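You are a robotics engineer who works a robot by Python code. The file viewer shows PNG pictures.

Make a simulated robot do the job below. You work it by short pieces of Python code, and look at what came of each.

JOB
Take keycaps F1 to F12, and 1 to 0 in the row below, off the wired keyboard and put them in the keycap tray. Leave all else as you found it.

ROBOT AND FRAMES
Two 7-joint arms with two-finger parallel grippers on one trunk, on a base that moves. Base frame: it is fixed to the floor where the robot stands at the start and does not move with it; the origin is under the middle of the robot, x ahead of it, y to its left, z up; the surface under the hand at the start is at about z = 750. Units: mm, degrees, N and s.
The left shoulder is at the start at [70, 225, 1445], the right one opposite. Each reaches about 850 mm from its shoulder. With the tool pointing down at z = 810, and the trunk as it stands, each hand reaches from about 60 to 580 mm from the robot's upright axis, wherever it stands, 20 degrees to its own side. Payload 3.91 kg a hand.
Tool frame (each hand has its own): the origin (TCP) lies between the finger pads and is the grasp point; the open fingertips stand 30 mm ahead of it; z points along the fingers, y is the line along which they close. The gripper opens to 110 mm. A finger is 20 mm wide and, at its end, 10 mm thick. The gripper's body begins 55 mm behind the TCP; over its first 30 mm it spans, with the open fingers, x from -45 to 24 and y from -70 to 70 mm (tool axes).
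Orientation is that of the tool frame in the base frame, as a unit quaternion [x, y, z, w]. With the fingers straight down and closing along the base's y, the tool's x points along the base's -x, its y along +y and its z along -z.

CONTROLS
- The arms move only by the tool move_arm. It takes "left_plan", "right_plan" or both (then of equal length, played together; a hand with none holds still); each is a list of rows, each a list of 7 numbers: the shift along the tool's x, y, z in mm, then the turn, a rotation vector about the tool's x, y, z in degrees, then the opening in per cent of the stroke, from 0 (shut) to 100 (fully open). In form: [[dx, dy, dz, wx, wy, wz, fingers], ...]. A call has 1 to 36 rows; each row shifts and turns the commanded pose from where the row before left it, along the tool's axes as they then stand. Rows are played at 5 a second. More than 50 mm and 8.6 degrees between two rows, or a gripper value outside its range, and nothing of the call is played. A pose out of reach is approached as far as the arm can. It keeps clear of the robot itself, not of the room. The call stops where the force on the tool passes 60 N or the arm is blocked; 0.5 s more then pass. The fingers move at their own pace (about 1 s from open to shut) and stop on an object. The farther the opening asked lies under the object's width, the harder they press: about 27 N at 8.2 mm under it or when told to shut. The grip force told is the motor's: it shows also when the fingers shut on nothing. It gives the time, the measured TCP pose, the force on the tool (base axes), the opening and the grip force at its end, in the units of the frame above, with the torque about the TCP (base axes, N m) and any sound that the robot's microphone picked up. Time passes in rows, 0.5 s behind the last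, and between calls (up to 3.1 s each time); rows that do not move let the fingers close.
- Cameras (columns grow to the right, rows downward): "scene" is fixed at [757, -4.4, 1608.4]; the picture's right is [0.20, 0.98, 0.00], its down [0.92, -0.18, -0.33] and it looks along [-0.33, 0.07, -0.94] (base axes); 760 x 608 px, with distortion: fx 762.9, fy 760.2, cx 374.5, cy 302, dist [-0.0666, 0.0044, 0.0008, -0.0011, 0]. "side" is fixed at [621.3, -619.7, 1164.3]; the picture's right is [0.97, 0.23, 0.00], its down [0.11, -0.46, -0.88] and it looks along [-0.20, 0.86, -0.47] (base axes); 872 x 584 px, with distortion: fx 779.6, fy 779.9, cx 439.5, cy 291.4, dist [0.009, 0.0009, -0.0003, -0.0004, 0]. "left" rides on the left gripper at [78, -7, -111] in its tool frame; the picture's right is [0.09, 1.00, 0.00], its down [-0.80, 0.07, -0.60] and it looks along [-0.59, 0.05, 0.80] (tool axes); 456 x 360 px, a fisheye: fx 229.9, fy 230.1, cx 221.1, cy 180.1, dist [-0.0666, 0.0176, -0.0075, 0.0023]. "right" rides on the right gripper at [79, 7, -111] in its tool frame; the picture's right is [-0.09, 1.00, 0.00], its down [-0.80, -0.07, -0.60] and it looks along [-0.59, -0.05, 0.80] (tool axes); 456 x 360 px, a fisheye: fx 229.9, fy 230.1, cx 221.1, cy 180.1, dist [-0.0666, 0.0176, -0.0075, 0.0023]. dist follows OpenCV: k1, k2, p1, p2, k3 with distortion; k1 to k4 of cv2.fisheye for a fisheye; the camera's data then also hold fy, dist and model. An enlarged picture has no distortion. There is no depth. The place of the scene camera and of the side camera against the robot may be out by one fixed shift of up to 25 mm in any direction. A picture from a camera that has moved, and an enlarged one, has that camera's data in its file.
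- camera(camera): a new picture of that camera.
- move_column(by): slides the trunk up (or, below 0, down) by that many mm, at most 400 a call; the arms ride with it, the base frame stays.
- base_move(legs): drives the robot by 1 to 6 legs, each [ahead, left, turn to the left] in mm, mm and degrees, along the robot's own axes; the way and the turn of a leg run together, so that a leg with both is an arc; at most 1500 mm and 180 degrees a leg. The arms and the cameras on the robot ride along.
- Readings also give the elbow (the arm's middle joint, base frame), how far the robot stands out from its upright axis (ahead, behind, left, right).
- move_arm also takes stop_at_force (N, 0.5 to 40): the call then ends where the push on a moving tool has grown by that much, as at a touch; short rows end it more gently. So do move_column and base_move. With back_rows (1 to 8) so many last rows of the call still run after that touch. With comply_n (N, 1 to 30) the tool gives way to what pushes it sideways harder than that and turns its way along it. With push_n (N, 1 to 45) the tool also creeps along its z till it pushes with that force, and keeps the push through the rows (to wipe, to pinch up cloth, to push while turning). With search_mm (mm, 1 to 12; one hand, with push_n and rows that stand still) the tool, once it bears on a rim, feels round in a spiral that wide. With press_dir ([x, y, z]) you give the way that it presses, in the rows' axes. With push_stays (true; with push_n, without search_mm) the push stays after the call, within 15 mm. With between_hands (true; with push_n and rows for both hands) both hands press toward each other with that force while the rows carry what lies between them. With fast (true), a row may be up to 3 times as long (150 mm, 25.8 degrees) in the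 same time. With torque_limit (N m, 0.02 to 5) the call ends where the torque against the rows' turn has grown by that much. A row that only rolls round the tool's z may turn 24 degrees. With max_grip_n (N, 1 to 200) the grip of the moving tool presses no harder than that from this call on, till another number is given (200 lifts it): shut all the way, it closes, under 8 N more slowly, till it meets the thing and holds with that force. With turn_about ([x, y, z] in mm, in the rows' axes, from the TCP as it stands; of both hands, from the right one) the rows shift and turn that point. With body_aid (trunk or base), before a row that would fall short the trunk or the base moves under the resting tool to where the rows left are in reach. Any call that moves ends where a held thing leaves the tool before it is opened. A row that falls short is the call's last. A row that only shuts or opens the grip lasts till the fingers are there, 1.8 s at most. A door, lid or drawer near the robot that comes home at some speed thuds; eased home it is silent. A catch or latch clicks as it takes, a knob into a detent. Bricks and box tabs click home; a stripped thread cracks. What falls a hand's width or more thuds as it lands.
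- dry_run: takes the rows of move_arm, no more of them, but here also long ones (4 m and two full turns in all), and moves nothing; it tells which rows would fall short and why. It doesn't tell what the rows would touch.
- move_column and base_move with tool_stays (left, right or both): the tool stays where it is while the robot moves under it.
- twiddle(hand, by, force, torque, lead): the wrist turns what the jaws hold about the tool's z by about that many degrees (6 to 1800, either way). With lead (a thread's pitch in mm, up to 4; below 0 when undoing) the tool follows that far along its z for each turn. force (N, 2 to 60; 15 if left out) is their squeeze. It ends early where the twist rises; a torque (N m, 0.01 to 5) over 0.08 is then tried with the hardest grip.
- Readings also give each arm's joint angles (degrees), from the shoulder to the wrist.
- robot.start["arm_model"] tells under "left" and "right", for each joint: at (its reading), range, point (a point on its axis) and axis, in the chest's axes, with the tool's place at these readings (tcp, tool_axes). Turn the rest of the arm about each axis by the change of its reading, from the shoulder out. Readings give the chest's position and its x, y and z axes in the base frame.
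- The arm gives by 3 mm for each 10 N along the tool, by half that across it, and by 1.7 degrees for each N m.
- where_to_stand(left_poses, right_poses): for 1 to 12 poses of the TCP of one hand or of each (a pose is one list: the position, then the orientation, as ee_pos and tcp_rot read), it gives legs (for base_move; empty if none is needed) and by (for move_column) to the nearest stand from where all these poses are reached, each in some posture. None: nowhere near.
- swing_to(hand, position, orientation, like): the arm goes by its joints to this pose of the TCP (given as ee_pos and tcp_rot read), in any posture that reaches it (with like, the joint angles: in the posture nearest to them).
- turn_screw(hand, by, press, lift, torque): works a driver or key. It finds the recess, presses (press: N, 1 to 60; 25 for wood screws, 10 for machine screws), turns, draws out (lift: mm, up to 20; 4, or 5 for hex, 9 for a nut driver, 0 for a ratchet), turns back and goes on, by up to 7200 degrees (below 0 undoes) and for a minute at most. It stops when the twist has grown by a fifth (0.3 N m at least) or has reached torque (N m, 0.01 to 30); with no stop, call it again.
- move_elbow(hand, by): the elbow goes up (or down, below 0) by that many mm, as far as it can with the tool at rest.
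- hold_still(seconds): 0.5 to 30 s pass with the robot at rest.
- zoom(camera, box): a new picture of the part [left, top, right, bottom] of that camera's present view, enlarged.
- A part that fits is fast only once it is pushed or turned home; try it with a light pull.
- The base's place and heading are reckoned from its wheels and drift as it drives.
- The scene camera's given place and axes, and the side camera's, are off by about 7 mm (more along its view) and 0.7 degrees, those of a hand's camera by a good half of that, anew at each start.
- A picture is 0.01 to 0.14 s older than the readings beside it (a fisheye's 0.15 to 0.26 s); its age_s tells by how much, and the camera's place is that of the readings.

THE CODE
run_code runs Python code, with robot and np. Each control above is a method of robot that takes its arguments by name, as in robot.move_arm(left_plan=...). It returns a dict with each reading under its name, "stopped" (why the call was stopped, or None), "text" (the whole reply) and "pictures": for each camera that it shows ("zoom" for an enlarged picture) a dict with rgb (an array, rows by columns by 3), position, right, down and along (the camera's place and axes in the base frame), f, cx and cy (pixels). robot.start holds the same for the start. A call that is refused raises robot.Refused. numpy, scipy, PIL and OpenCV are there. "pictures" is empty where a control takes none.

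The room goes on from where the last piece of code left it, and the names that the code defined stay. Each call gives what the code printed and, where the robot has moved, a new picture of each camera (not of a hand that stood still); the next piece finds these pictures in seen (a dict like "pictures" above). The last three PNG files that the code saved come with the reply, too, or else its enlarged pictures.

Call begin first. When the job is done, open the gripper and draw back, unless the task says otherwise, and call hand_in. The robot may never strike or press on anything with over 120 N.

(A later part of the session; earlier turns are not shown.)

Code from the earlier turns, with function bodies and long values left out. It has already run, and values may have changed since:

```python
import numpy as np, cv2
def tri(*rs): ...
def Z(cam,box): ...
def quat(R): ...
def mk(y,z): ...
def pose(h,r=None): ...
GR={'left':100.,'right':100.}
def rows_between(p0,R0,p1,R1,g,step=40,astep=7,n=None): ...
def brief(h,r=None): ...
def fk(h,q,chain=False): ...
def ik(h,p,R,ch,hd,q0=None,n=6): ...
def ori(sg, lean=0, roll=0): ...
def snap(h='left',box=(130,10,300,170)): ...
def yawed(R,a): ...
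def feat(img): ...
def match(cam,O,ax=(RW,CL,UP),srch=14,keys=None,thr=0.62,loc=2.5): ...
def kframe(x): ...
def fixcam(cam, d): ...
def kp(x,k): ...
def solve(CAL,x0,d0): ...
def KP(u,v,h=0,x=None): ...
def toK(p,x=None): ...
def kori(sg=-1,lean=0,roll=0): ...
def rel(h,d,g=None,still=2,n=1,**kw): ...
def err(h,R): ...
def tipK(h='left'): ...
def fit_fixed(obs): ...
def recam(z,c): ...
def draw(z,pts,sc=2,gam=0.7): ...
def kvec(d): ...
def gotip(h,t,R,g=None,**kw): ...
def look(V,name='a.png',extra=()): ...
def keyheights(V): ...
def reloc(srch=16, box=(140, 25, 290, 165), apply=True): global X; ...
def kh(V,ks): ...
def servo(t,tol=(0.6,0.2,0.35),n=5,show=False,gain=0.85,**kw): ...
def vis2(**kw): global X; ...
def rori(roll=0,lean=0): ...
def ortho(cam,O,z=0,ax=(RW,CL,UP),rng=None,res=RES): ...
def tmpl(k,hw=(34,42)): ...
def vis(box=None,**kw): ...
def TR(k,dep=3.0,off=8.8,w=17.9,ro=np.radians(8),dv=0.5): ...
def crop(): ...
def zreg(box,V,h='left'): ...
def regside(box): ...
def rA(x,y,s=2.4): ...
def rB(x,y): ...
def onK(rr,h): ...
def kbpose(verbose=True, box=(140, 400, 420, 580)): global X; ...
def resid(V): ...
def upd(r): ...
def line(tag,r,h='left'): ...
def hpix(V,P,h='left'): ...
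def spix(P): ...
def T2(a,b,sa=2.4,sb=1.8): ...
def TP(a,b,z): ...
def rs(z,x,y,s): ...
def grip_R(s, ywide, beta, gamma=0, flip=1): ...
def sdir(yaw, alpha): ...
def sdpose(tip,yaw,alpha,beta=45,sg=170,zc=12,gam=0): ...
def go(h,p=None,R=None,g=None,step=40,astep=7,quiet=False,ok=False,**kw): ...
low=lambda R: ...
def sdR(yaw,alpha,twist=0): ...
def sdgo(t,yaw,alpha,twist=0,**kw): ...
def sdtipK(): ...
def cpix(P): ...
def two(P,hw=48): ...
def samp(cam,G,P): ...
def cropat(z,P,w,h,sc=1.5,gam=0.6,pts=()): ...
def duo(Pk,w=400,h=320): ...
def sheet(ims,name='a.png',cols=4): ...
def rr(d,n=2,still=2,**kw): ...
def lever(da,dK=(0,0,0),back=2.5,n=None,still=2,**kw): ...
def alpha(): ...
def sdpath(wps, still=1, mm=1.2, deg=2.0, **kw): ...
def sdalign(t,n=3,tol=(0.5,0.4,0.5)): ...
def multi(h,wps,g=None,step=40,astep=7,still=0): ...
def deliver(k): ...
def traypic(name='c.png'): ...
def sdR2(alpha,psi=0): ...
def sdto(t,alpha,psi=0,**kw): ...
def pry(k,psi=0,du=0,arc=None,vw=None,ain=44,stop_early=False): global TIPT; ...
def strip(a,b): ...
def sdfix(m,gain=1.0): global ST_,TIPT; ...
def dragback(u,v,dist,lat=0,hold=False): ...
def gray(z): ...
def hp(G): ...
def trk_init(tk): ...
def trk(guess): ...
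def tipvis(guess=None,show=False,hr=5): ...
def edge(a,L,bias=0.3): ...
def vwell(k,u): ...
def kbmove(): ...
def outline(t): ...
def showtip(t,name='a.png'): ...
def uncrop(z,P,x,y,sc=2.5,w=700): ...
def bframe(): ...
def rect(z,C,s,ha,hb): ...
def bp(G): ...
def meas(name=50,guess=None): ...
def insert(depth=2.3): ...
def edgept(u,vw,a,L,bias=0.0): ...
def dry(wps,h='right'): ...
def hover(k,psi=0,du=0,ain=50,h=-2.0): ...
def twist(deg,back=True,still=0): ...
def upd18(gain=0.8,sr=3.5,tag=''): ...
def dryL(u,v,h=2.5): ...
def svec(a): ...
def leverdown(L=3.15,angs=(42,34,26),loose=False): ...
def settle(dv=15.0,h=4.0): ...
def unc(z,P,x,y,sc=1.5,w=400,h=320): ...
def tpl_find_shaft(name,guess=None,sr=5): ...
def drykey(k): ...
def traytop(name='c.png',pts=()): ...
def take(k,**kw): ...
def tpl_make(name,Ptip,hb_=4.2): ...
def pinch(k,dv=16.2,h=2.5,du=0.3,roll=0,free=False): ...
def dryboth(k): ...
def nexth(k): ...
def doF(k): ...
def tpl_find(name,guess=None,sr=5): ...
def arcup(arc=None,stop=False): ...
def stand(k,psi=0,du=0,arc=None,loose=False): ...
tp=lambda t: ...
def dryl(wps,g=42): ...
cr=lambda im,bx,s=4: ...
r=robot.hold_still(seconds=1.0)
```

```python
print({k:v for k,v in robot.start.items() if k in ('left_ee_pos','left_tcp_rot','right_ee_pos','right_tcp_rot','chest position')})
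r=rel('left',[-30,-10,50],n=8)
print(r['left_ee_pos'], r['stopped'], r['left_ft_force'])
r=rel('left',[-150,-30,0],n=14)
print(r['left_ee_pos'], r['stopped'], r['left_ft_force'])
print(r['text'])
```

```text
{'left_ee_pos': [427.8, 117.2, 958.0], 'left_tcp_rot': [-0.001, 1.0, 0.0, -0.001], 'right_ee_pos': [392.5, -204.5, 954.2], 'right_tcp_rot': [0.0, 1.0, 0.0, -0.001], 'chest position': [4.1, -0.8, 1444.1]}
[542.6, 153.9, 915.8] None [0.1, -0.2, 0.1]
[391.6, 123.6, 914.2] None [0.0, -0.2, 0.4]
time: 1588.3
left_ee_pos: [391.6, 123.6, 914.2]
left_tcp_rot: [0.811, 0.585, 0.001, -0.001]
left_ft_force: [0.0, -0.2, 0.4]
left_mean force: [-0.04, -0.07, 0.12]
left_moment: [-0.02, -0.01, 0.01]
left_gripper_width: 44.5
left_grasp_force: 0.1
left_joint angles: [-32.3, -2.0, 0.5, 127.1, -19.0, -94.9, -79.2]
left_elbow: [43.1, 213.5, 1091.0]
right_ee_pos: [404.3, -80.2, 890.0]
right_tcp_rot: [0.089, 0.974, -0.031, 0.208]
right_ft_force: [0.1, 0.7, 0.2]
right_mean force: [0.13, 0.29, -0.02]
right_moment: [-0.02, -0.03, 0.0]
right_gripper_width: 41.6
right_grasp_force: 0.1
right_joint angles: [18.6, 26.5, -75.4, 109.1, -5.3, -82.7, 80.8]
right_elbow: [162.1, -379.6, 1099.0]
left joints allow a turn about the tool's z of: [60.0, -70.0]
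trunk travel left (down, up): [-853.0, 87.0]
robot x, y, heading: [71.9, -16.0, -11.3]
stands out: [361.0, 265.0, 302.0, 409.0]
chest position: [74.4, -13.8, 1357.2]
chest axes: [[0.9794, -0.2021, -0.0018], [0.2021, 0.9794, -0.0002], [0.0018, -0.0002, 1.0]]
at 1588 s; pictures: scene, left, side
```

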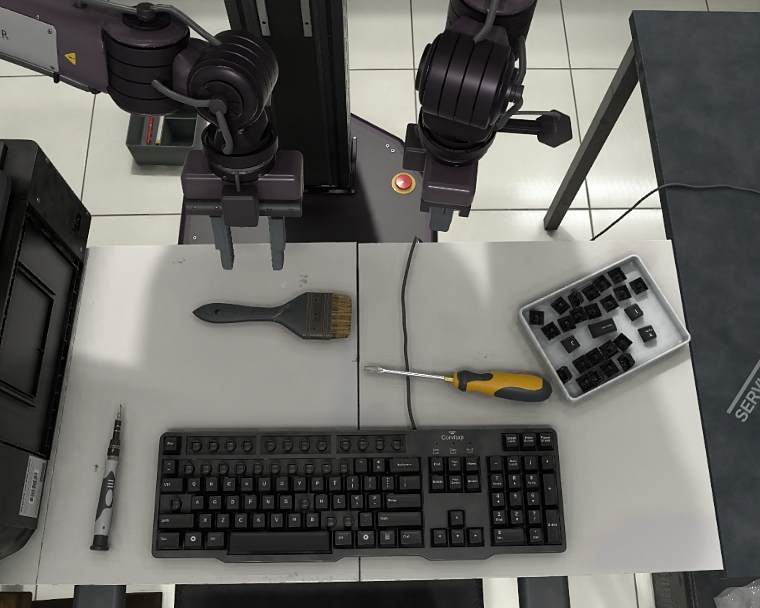

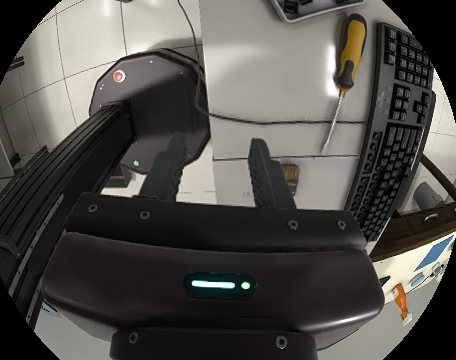

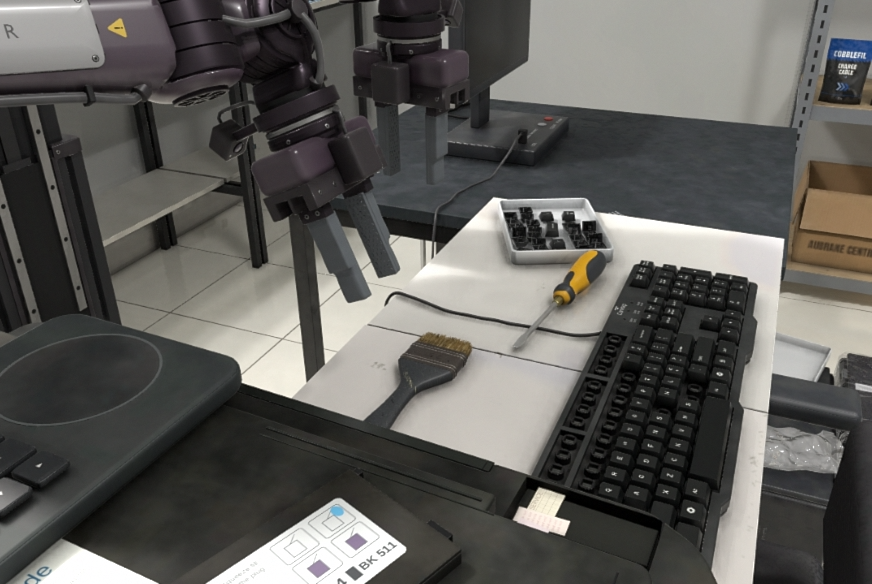

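```python
r=robot.move_column(by=60)
print(r['stopped'], r['left_ee_pos'], r['right_ee_pos'])
r=robot.move_arm(left_plan=[[0,0,0,0,0,0,100]]*3,right_plan=[[0,0,0,0,0,0,100]]*3)
GR['left']=GR['right']=100
print(r['stopped'], r['left_gripper_width'], r['right_gripper_width'])
from PIL import Image
a=robot.zoom(camera='scene',box=[510,245,700,410])['pictures']['zoom']['rgb']
def br(a,g=0.6): return (255*(a/255.)**g).astype(np.uint8)
Image.fromarray(br(a)).resize((a.shape[1]*3//2,a.shape[0]*3//2),Image.LANCZOS).save('f_tray.png')
b1=robot.zoom(camera='scene',box=[145,420,370,570])['pictures']['zoom']['rgb']
b2=robot.zoom(camera='scene',box=[350,420,575,570])['pictures']['zoom']['rgb']
Image.fromarray(np.hstack([br(b1),br(b2)])).save('f_kb.png')
s0=robot.start['pictures']['scene']['rgb']; s1=robot.camera(camera='scene')['pictures']['scene']['rgb']
Image.fromarray(np.vstack([s0[220:],s1[220:]])).resize((760*2,(608-220)*4),Image.LANCZOS).save('f_cmp.png')
```

```text
None [390.6, 126.5, 973.4] [403.6, -79.2, 949.9]
None 110.0 109.6
at 1591 s; pictures: scene, right, left, side, f_tray.png, f_kb.png, f_cmp.png
```

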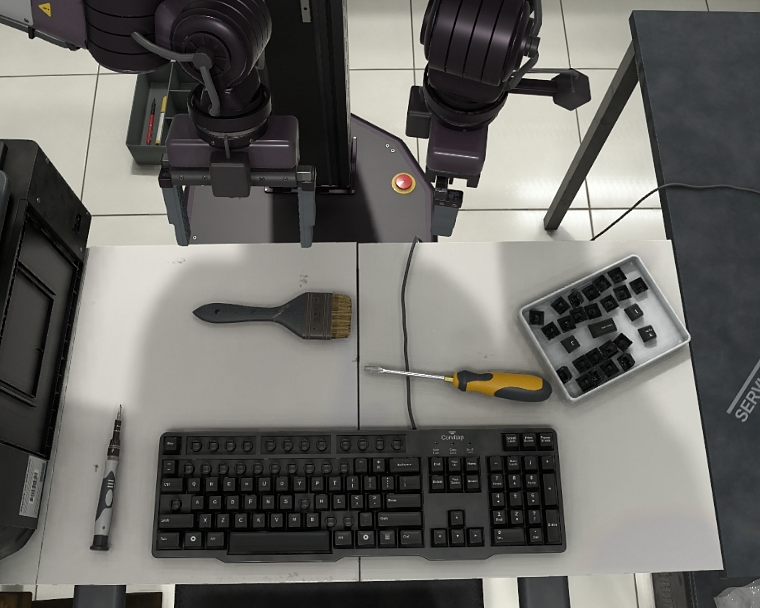

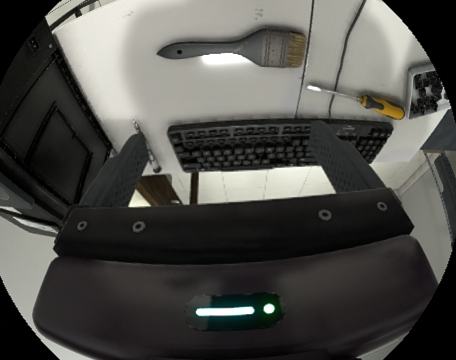

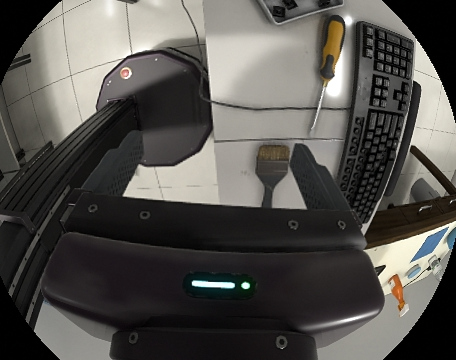

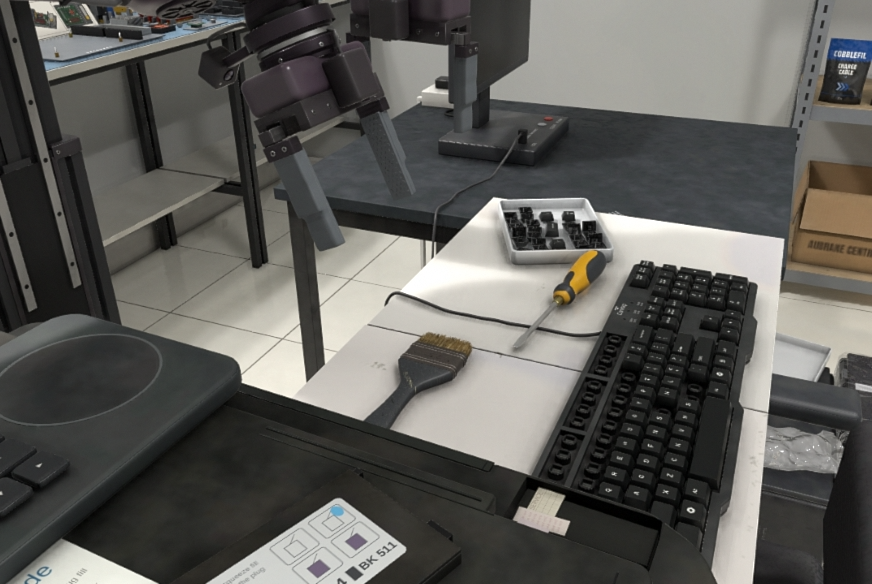

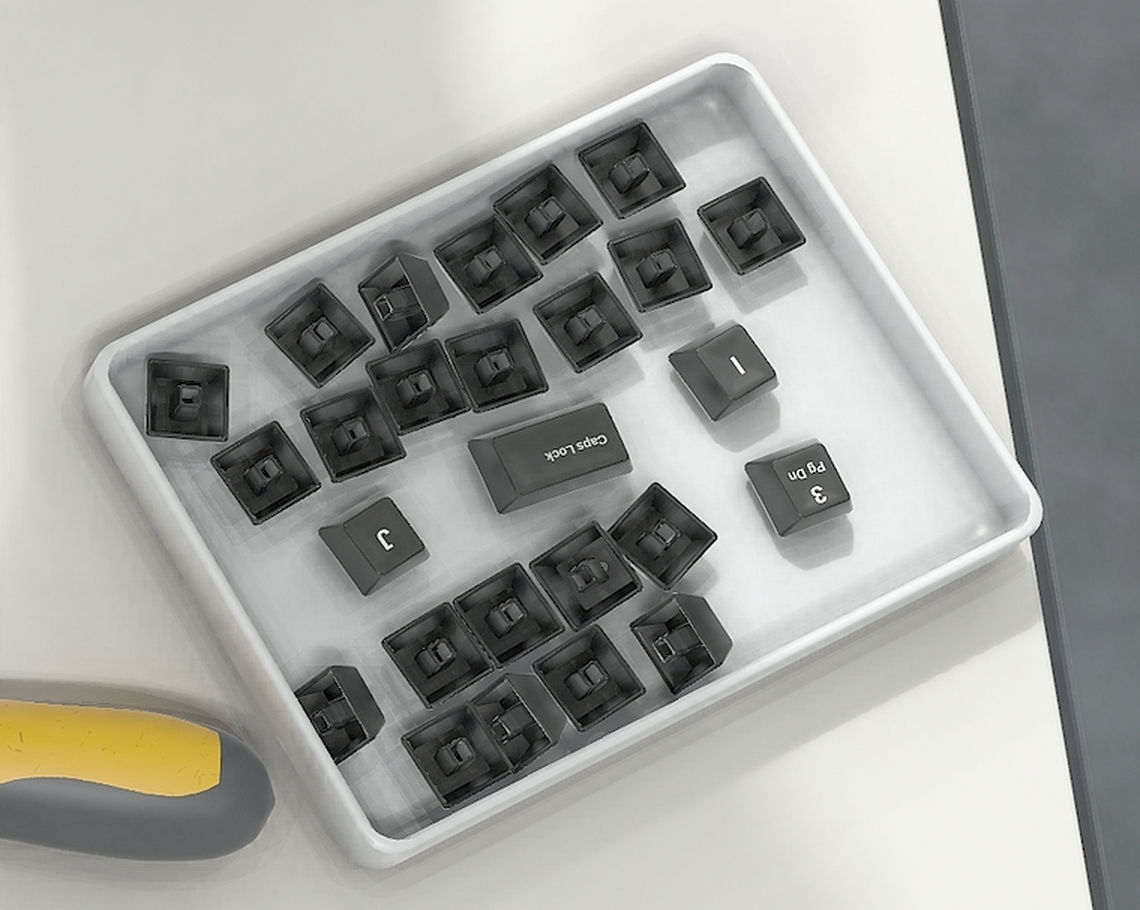

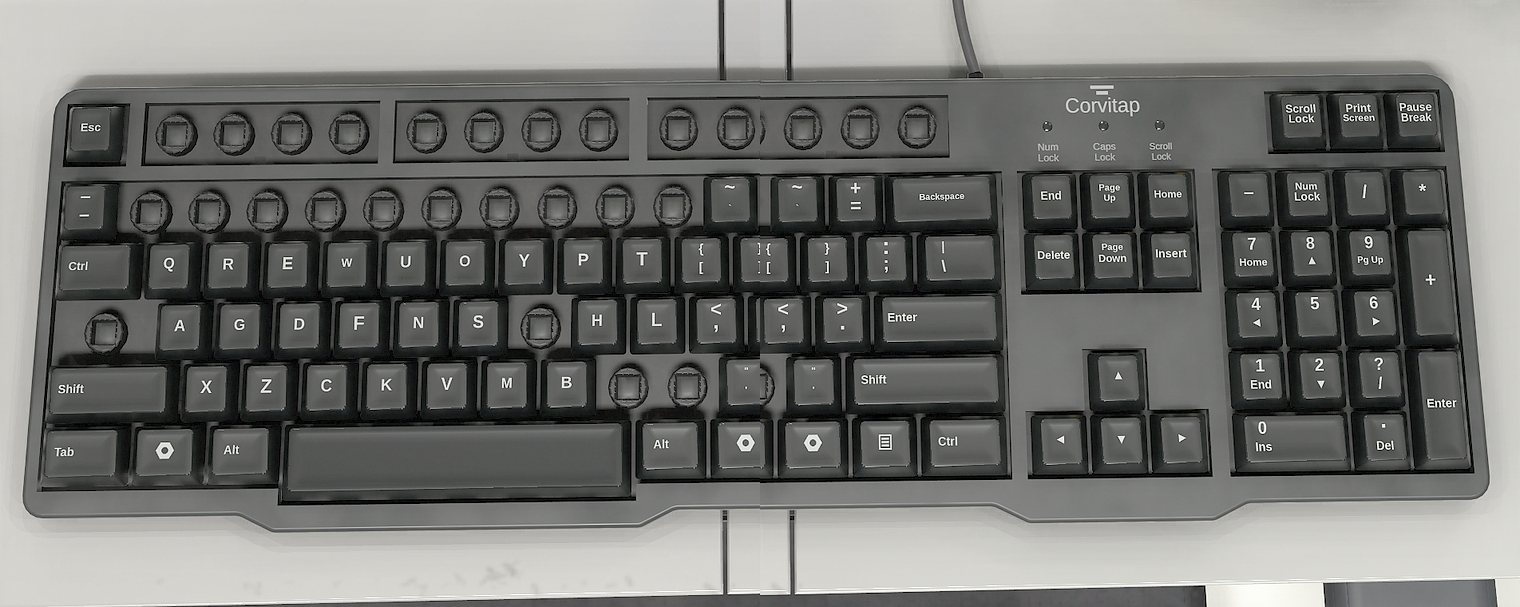

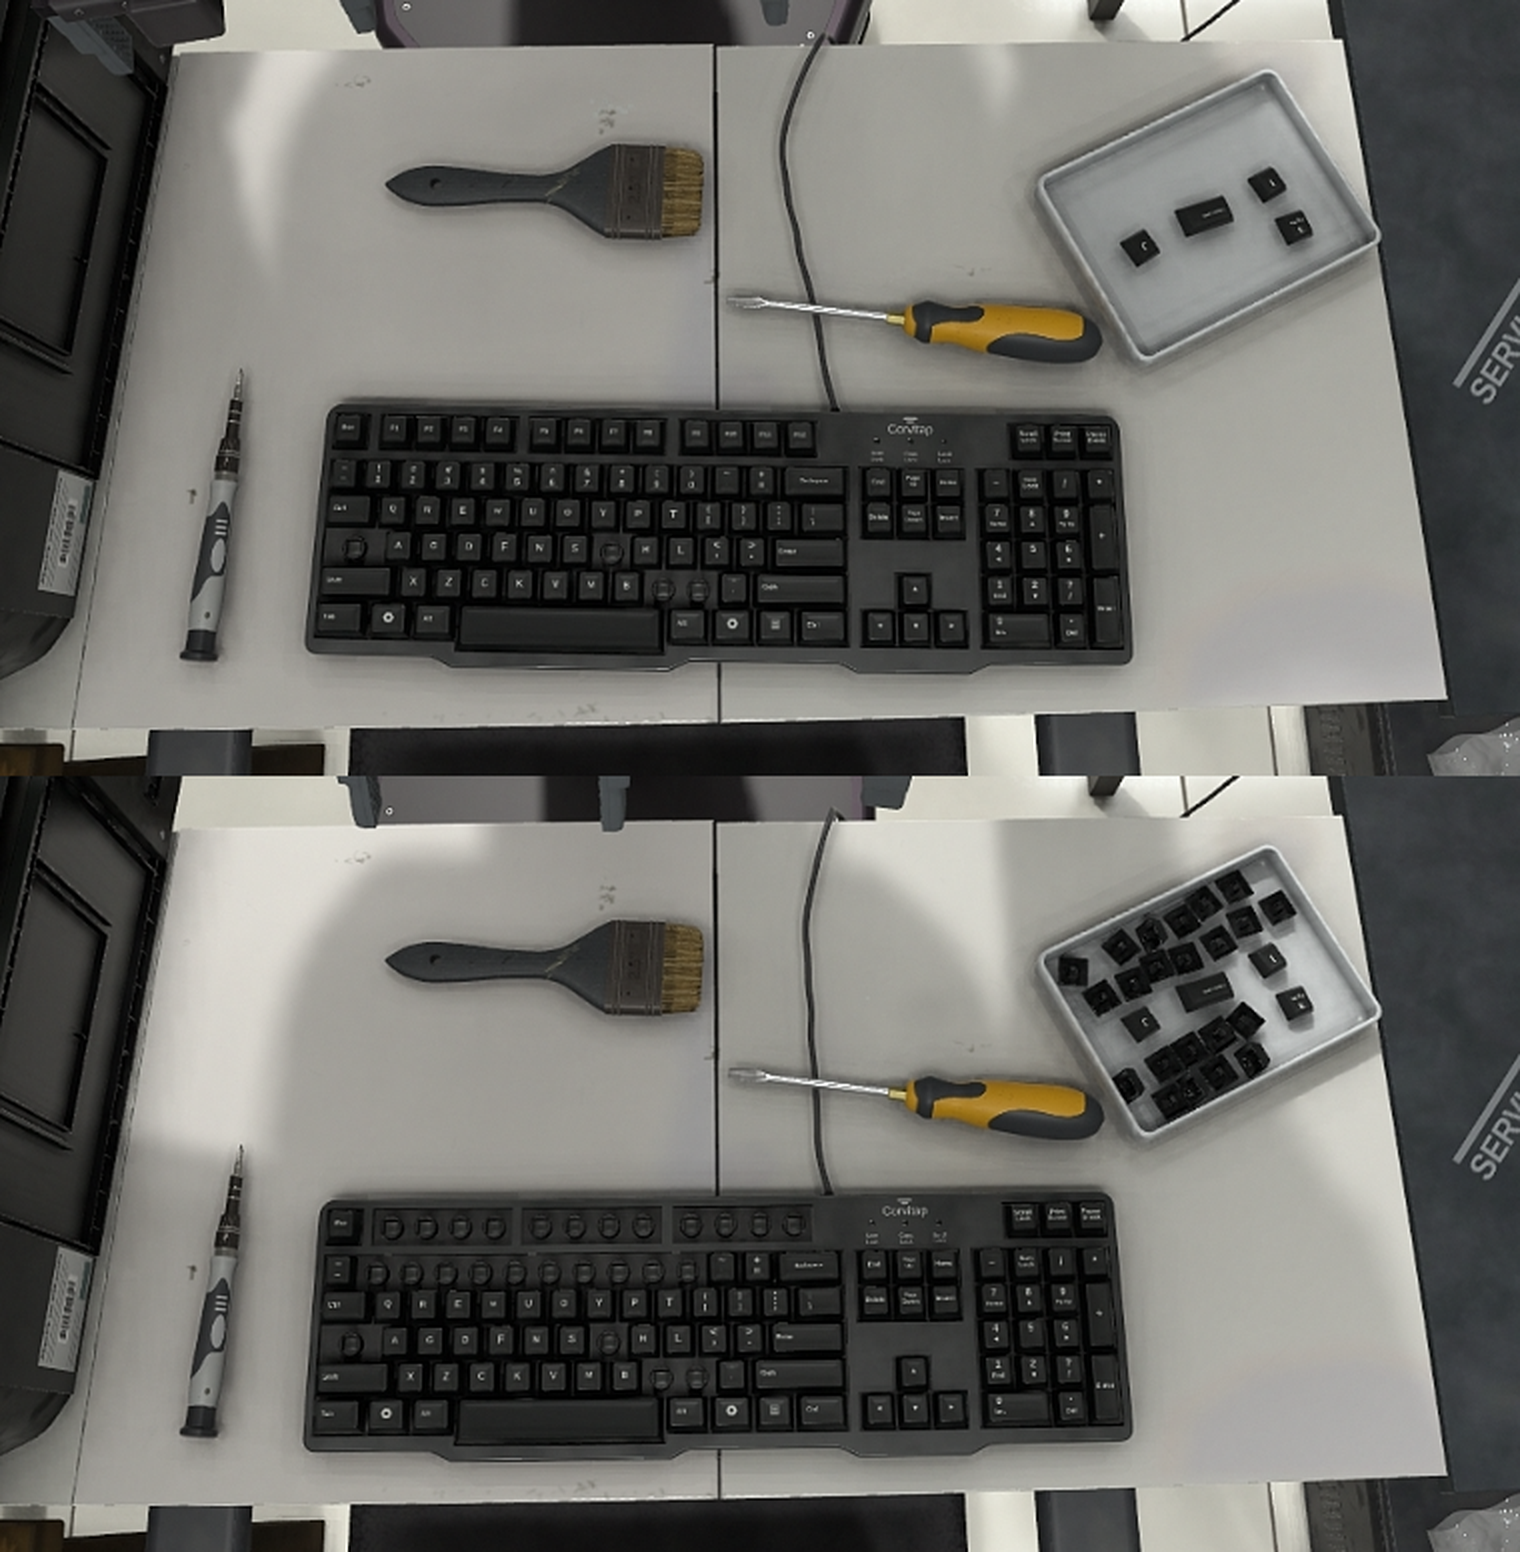

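Request:
hand_in()

```text
Handed in.
```

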